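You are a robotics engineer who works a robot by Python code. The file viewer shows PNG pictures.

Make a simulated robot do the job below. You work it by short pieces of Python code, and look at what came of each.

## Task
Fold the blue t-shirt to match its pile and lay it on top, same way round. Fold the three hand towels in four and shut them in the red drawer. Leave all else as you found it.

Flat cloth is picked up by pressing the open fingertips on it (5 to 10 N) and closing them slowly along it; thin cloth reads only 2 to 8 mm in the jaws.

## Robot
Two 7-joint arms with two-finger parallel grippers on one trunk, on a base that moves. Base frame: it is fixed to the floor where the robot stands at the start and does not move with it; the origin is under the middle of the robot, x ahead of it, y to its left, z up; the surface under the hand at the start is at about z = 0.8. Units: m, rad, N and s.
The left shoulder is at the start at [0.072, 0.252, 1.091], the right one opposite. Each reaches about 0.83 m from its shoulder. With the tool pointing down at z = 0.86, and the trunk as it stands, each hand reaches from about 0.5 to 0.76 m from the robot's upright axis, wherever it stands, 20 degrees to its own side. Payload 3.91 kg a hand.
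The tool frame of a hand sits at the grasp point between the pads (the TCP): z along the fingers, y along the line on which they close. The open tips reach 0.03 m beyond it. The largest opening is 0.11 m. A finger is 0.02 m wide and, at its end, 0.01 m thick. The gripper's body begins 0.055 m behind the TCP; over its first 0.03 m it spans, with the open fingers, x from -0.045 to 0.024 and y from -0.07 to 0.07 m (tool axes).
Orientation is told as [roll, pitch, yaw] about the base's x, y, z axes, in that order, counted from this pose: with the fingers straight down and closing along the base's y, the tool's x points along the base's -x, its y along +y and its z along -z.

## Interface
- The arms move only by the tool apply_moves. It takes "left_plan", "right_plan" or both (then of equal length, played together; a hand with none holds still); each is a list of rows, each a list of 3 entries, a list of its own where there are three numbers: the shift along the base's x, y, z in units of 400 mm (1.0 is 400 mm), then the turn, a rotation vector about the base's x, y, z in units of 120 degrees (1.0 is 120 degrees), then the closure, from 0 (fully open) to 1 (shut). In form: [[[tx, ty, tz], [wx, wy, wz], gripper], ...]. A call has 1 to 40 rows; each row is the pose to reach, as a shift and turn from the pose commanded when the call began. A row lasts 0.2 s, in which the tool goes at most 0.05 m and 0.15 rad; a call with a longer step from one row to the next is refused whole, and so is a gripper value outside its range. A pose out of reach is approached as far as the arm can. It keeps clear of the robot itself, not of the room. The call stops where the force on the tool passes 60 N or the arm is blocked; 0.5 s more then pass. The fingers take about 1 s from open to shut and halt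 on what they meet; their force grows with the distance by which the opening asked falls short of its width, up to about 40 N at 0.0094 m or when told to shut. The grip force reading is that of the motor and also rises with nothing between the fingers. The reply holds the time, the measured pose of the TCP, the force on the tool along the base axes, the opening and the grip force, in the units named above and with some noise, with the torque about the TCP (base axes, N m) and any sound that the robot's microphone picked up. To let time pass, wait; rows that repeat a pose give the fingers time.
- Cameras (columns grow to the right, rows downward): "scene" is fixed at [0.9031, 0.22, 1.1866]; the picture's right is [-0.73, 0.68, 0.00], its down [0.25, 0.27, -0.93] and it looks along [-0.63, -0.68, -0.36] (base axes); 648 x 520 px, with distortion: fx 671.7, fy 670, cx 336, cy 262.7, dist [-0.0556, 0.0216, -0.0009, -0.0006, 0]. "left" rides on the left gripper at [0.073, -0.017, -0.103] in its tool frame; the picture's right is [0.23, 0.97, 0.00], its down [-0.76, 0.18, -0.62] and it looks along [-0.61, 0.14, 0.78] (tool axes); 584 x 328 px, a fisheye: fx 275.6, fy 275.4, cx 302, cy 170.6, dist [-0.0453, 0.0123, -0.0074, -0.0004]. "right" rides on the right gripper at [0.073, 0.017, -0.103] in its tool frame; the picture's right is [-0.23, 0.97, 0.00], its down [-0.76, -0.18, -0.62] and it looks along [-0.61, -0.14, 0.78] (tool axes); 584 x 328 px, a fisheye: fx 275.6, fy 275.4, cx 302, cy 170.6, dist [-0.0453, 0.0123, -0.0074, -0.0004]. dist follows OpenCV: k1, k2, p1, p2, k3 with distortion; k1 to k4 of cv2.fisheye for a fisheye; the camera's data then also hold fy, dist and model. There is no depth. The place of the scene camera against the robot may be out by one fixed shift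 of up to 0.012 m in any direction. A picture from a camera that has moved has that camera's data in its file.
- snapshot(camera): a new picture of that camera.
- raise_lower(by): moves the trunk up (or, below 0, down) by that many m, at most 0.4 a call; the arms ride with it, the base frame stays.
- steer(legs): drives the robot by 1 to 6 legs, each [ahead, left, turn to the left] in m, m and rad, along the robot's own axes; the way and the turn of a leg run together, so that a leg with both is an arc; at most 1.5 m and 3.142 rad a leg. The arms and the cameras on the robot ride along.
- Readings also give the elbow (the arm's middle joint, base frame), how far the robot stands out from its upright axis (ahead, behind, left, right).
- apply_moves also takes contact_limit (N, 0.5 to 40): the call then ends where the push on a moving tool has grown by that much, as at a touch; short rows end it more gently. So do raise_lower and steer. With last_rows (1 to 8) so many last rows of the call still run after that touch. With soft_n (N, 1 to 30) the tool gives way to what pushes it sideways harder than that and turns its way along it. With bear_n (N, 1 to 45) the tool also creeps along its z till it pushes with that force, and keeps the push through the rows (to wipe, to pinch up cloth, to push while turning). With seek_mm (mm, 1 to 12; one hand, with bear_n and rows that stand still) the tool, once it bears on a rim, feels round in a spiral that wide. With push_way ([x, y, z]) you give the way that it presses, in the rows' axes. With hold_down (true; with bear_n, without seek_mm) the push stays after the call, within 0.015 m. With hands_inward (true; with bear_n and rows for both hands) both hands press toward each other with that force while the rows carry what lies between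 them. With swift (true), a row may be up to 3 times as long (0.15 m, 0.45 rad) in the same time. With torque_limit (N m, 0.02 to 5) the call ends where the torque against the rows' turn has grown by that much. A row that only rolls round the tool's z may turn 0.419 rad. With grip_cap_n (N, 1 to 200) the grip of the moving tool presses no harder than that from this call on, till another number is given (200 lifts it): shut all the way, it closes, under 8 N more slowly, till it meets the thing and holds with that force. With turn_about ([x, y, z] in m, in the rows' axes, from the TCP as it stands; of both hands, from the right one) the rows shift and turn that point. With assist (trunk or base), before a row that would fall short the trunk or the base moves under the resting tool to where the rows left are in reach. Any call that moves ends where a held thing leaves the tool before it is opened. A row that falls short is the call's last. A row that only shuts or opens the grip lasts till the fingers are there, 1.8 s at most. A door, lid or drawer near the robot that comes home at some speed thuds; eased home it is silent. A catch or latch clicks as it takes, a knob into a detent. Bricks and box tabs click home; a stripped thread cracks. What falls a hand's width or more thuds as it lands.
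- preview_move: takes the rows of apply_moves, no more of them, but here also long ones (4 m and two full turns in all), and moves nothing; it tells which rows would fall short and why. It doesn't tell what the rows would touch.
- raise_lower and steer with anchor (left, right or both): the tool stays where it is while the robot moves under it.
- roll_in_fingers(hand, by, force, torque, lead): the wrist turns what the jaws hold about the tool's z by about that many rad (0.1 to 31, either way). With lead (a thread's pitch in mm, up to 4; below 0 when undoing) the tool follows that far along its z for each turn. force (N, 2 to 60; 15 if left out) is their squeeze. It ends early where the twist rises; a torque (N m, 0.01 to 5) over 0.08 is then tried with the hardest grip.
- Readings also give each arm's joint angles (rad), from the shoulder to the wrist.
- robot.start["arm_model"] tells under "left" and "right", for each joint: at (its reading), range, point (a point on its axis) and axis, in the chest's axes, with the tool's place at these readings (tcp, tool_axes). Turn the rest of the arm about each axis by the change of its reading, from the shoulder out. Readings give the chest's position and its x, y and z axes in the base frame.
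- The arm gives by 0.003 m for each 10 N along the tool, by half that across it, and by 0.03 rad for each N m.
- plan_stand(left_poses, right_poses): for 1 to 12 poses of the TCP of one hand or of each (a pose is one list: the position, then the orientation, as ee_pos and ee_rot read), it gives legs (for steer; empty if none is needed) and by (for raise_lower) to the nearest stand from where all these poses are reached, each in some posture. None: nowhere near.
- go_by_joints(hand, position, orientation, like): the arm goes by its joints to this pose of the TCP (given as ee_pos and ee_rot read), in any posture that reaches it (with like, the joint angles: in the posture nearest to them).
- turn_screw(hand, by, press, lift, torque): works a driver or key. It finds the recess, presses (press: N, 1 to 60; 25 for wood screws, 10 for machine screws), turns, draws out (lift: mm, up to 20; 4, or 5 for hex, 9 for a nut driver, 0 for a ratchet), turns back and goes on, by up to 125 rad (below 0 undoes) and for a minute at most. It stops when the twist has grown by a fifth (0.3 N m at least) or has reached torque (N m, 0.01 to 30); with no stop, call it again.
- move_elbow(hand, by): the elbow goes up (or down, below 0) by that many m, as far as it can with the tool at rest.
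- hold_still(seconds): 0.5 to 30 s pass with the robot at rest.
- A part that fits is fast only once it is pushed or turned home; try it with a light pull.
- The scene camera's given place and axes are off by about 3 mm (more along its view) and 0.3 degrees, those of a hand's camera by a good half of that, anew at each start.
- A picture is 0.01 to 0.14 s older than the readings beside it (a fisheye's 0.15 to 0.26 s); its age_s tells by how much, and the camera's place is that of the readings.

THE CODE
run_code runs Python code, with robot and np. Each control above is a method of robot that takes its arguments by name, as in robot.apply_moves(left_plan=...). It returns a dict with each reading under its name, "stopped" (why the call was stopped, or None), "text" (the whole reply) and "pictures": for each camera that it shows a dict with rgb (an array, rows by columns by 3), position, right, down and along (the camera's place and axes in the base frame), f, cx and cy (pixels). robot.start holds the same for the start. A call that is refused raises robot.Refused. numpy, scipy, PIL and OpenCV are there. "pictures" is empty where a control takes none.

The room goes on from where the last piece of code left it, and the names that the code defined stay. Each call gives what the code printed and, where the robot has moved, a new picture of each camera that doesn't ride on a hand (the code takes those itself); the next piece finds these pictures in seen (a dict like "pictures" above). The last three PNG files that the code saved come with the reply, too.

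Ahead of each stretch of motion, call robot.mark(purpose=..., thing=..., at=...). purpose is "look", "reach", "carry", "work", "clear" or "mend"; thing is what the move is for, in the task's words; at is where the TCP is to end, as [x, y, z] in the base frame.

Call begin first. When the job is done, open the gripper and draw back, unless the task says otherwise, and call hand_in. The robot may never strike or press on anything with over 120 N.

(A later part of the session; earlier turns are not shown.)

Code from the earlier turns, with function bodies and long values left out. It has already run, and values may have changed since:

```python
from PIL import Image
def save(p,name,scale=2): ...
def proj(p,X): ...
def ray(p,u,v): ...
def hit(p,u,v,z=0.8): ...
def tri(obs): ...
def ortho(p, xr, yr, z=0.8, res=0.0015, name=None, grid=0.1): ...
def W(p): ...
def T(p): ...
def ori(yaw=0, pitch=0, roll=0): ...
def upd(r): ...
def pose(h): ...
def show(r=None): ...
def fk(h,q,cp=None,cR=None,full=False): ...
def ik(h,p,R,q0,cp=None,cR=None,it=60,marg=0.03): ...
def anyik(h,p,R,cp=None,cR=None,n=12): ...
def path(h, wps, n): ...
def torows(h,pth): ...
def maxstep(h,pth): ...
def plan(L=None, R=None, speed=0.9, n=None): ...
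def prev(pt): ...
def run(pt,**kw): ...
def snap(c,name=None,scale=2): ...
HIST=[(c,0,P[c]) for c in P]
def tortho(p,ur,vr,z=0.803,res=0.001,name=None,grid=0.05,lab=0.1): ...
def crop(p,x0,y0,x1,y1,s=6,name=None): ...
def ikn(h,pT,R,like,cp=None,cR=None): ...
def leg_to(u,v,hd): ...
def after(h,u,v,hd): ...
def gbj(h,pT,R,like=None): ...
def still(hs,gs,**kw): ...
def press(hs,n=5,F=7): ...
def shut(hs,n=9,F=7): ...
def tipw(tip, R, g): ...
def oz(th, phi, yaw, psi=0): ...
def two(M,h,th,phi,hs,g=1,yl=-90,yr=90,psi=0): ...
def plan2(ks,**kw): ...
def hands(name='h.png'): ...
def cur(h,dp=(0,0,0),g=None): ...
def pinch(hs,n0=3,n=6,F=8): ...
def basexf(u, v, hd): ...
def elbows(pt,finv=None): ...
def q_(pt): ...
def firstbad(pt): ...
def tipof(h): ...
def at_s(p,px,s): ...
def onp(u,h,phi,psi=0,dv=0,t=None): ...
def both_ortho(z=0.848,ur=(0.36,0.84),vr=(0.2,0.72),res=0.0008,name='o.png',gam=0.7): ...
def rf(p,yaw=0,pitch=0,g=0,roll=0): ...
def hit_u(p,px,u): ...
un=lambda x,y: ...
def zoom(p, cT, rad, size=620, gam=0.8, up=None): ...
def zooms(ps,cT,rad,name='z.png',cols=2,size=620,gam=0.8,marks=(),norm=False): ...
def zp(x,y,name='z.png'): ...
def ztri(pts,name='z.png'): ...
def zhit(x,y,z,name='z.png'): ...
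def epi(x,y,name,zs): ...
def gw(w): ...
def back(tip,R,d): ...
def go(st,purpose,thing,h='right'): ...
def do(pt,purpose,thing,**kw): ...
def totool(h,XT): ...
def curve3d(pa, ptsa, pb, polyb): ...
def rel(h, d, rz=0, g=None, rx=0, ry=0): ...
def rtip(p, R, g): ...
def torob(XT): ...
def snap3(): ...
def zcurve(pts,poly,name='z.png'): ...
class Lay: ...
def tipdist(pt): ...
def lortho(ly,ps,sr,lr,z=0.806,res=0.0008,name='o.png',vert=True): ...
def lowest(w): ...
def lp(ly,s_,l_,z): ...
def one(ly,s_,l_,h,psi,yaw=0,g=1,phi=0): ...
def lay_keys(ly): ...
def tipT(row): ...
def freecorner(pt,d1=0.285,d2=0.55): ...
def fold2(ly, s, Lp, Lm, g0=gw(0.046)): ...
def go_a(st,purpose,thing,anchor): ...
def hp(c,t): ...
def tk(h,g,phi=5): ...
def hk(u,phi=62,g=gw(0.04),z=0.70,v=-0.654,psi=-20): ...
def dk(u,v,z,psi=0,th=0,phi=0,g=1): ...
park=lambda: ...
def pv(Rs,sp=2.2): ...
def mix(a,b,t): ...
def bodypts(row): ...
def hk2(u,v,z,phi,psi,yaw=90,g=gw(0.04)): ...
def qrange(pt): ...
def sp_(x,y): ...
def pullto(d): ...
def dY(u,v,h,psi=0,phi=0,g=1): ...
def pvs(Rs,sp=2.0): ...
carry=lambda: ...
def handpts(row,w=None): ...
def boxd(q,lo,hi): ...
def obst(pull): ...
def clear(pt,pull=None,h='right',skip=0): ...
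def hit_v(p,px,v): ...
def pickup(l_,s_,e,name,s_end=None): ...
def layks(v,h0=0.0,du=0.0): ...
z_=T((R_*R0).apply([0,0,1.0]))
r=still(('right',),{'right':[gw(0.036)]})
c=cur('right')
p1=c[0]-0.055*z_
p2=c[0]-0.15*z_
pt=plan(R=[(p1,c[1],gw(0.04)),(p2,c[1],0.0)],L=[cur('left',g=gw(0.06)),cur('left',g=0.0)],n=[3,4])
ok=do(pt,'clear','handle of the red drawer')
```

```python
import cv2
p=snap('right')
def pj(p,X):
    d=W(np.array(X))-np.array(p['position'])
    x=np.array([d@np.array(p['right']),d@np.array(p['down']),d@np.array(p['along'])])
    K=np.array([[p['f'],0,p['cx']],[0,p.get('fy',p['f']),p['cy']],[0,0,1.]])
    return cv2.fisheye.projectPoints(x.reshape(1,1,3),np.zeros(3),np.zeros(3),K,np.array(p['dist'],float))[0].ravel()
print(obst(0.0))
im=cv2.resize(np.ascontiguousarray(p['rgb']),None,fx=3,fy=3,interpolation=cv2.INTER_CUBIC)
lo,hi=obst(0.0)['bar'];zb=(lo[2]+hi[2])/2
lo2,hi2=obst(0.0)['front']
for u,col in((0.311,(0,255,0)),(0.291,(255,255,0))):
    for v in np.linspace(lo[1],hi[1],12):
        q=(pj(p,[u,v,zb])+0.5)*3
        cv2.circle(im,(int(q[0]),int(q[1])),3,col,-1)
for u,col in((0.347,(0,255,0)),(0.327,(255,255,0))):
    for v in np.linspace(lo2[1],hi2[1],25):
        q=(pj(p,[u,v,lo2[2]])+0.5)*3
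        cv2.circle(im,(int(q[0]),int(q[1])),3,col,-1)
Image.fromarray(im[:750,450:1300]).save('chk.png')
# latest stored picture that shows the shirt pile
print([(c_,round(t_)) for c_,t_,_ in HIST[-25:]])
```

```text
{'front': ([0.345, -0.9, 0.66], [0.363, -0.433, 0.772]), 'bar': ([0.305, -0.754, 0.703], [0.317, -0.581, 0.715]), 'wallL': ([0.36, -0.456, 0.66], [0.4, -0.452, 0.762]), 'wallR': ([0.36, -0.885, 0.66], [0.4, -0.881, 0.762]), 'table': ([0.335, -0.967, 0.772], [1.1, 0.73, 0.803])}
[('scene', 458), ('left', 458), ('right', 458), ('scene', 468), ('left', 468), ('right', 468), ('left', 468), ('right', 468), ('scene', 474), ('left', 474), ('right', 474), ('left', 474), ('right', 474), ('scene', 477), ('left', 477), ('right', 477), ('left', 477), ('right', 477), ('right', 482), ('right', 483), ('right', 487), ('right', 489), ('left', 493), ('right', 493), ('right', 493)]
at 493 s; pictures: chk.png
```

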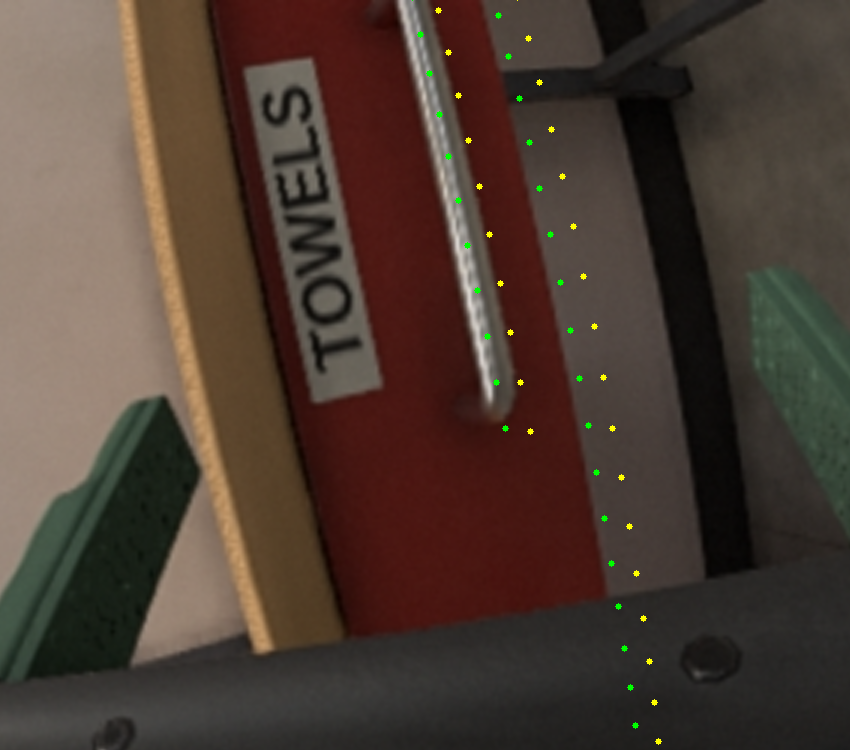

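Request:
hand_in()

```text
Handed in.
```

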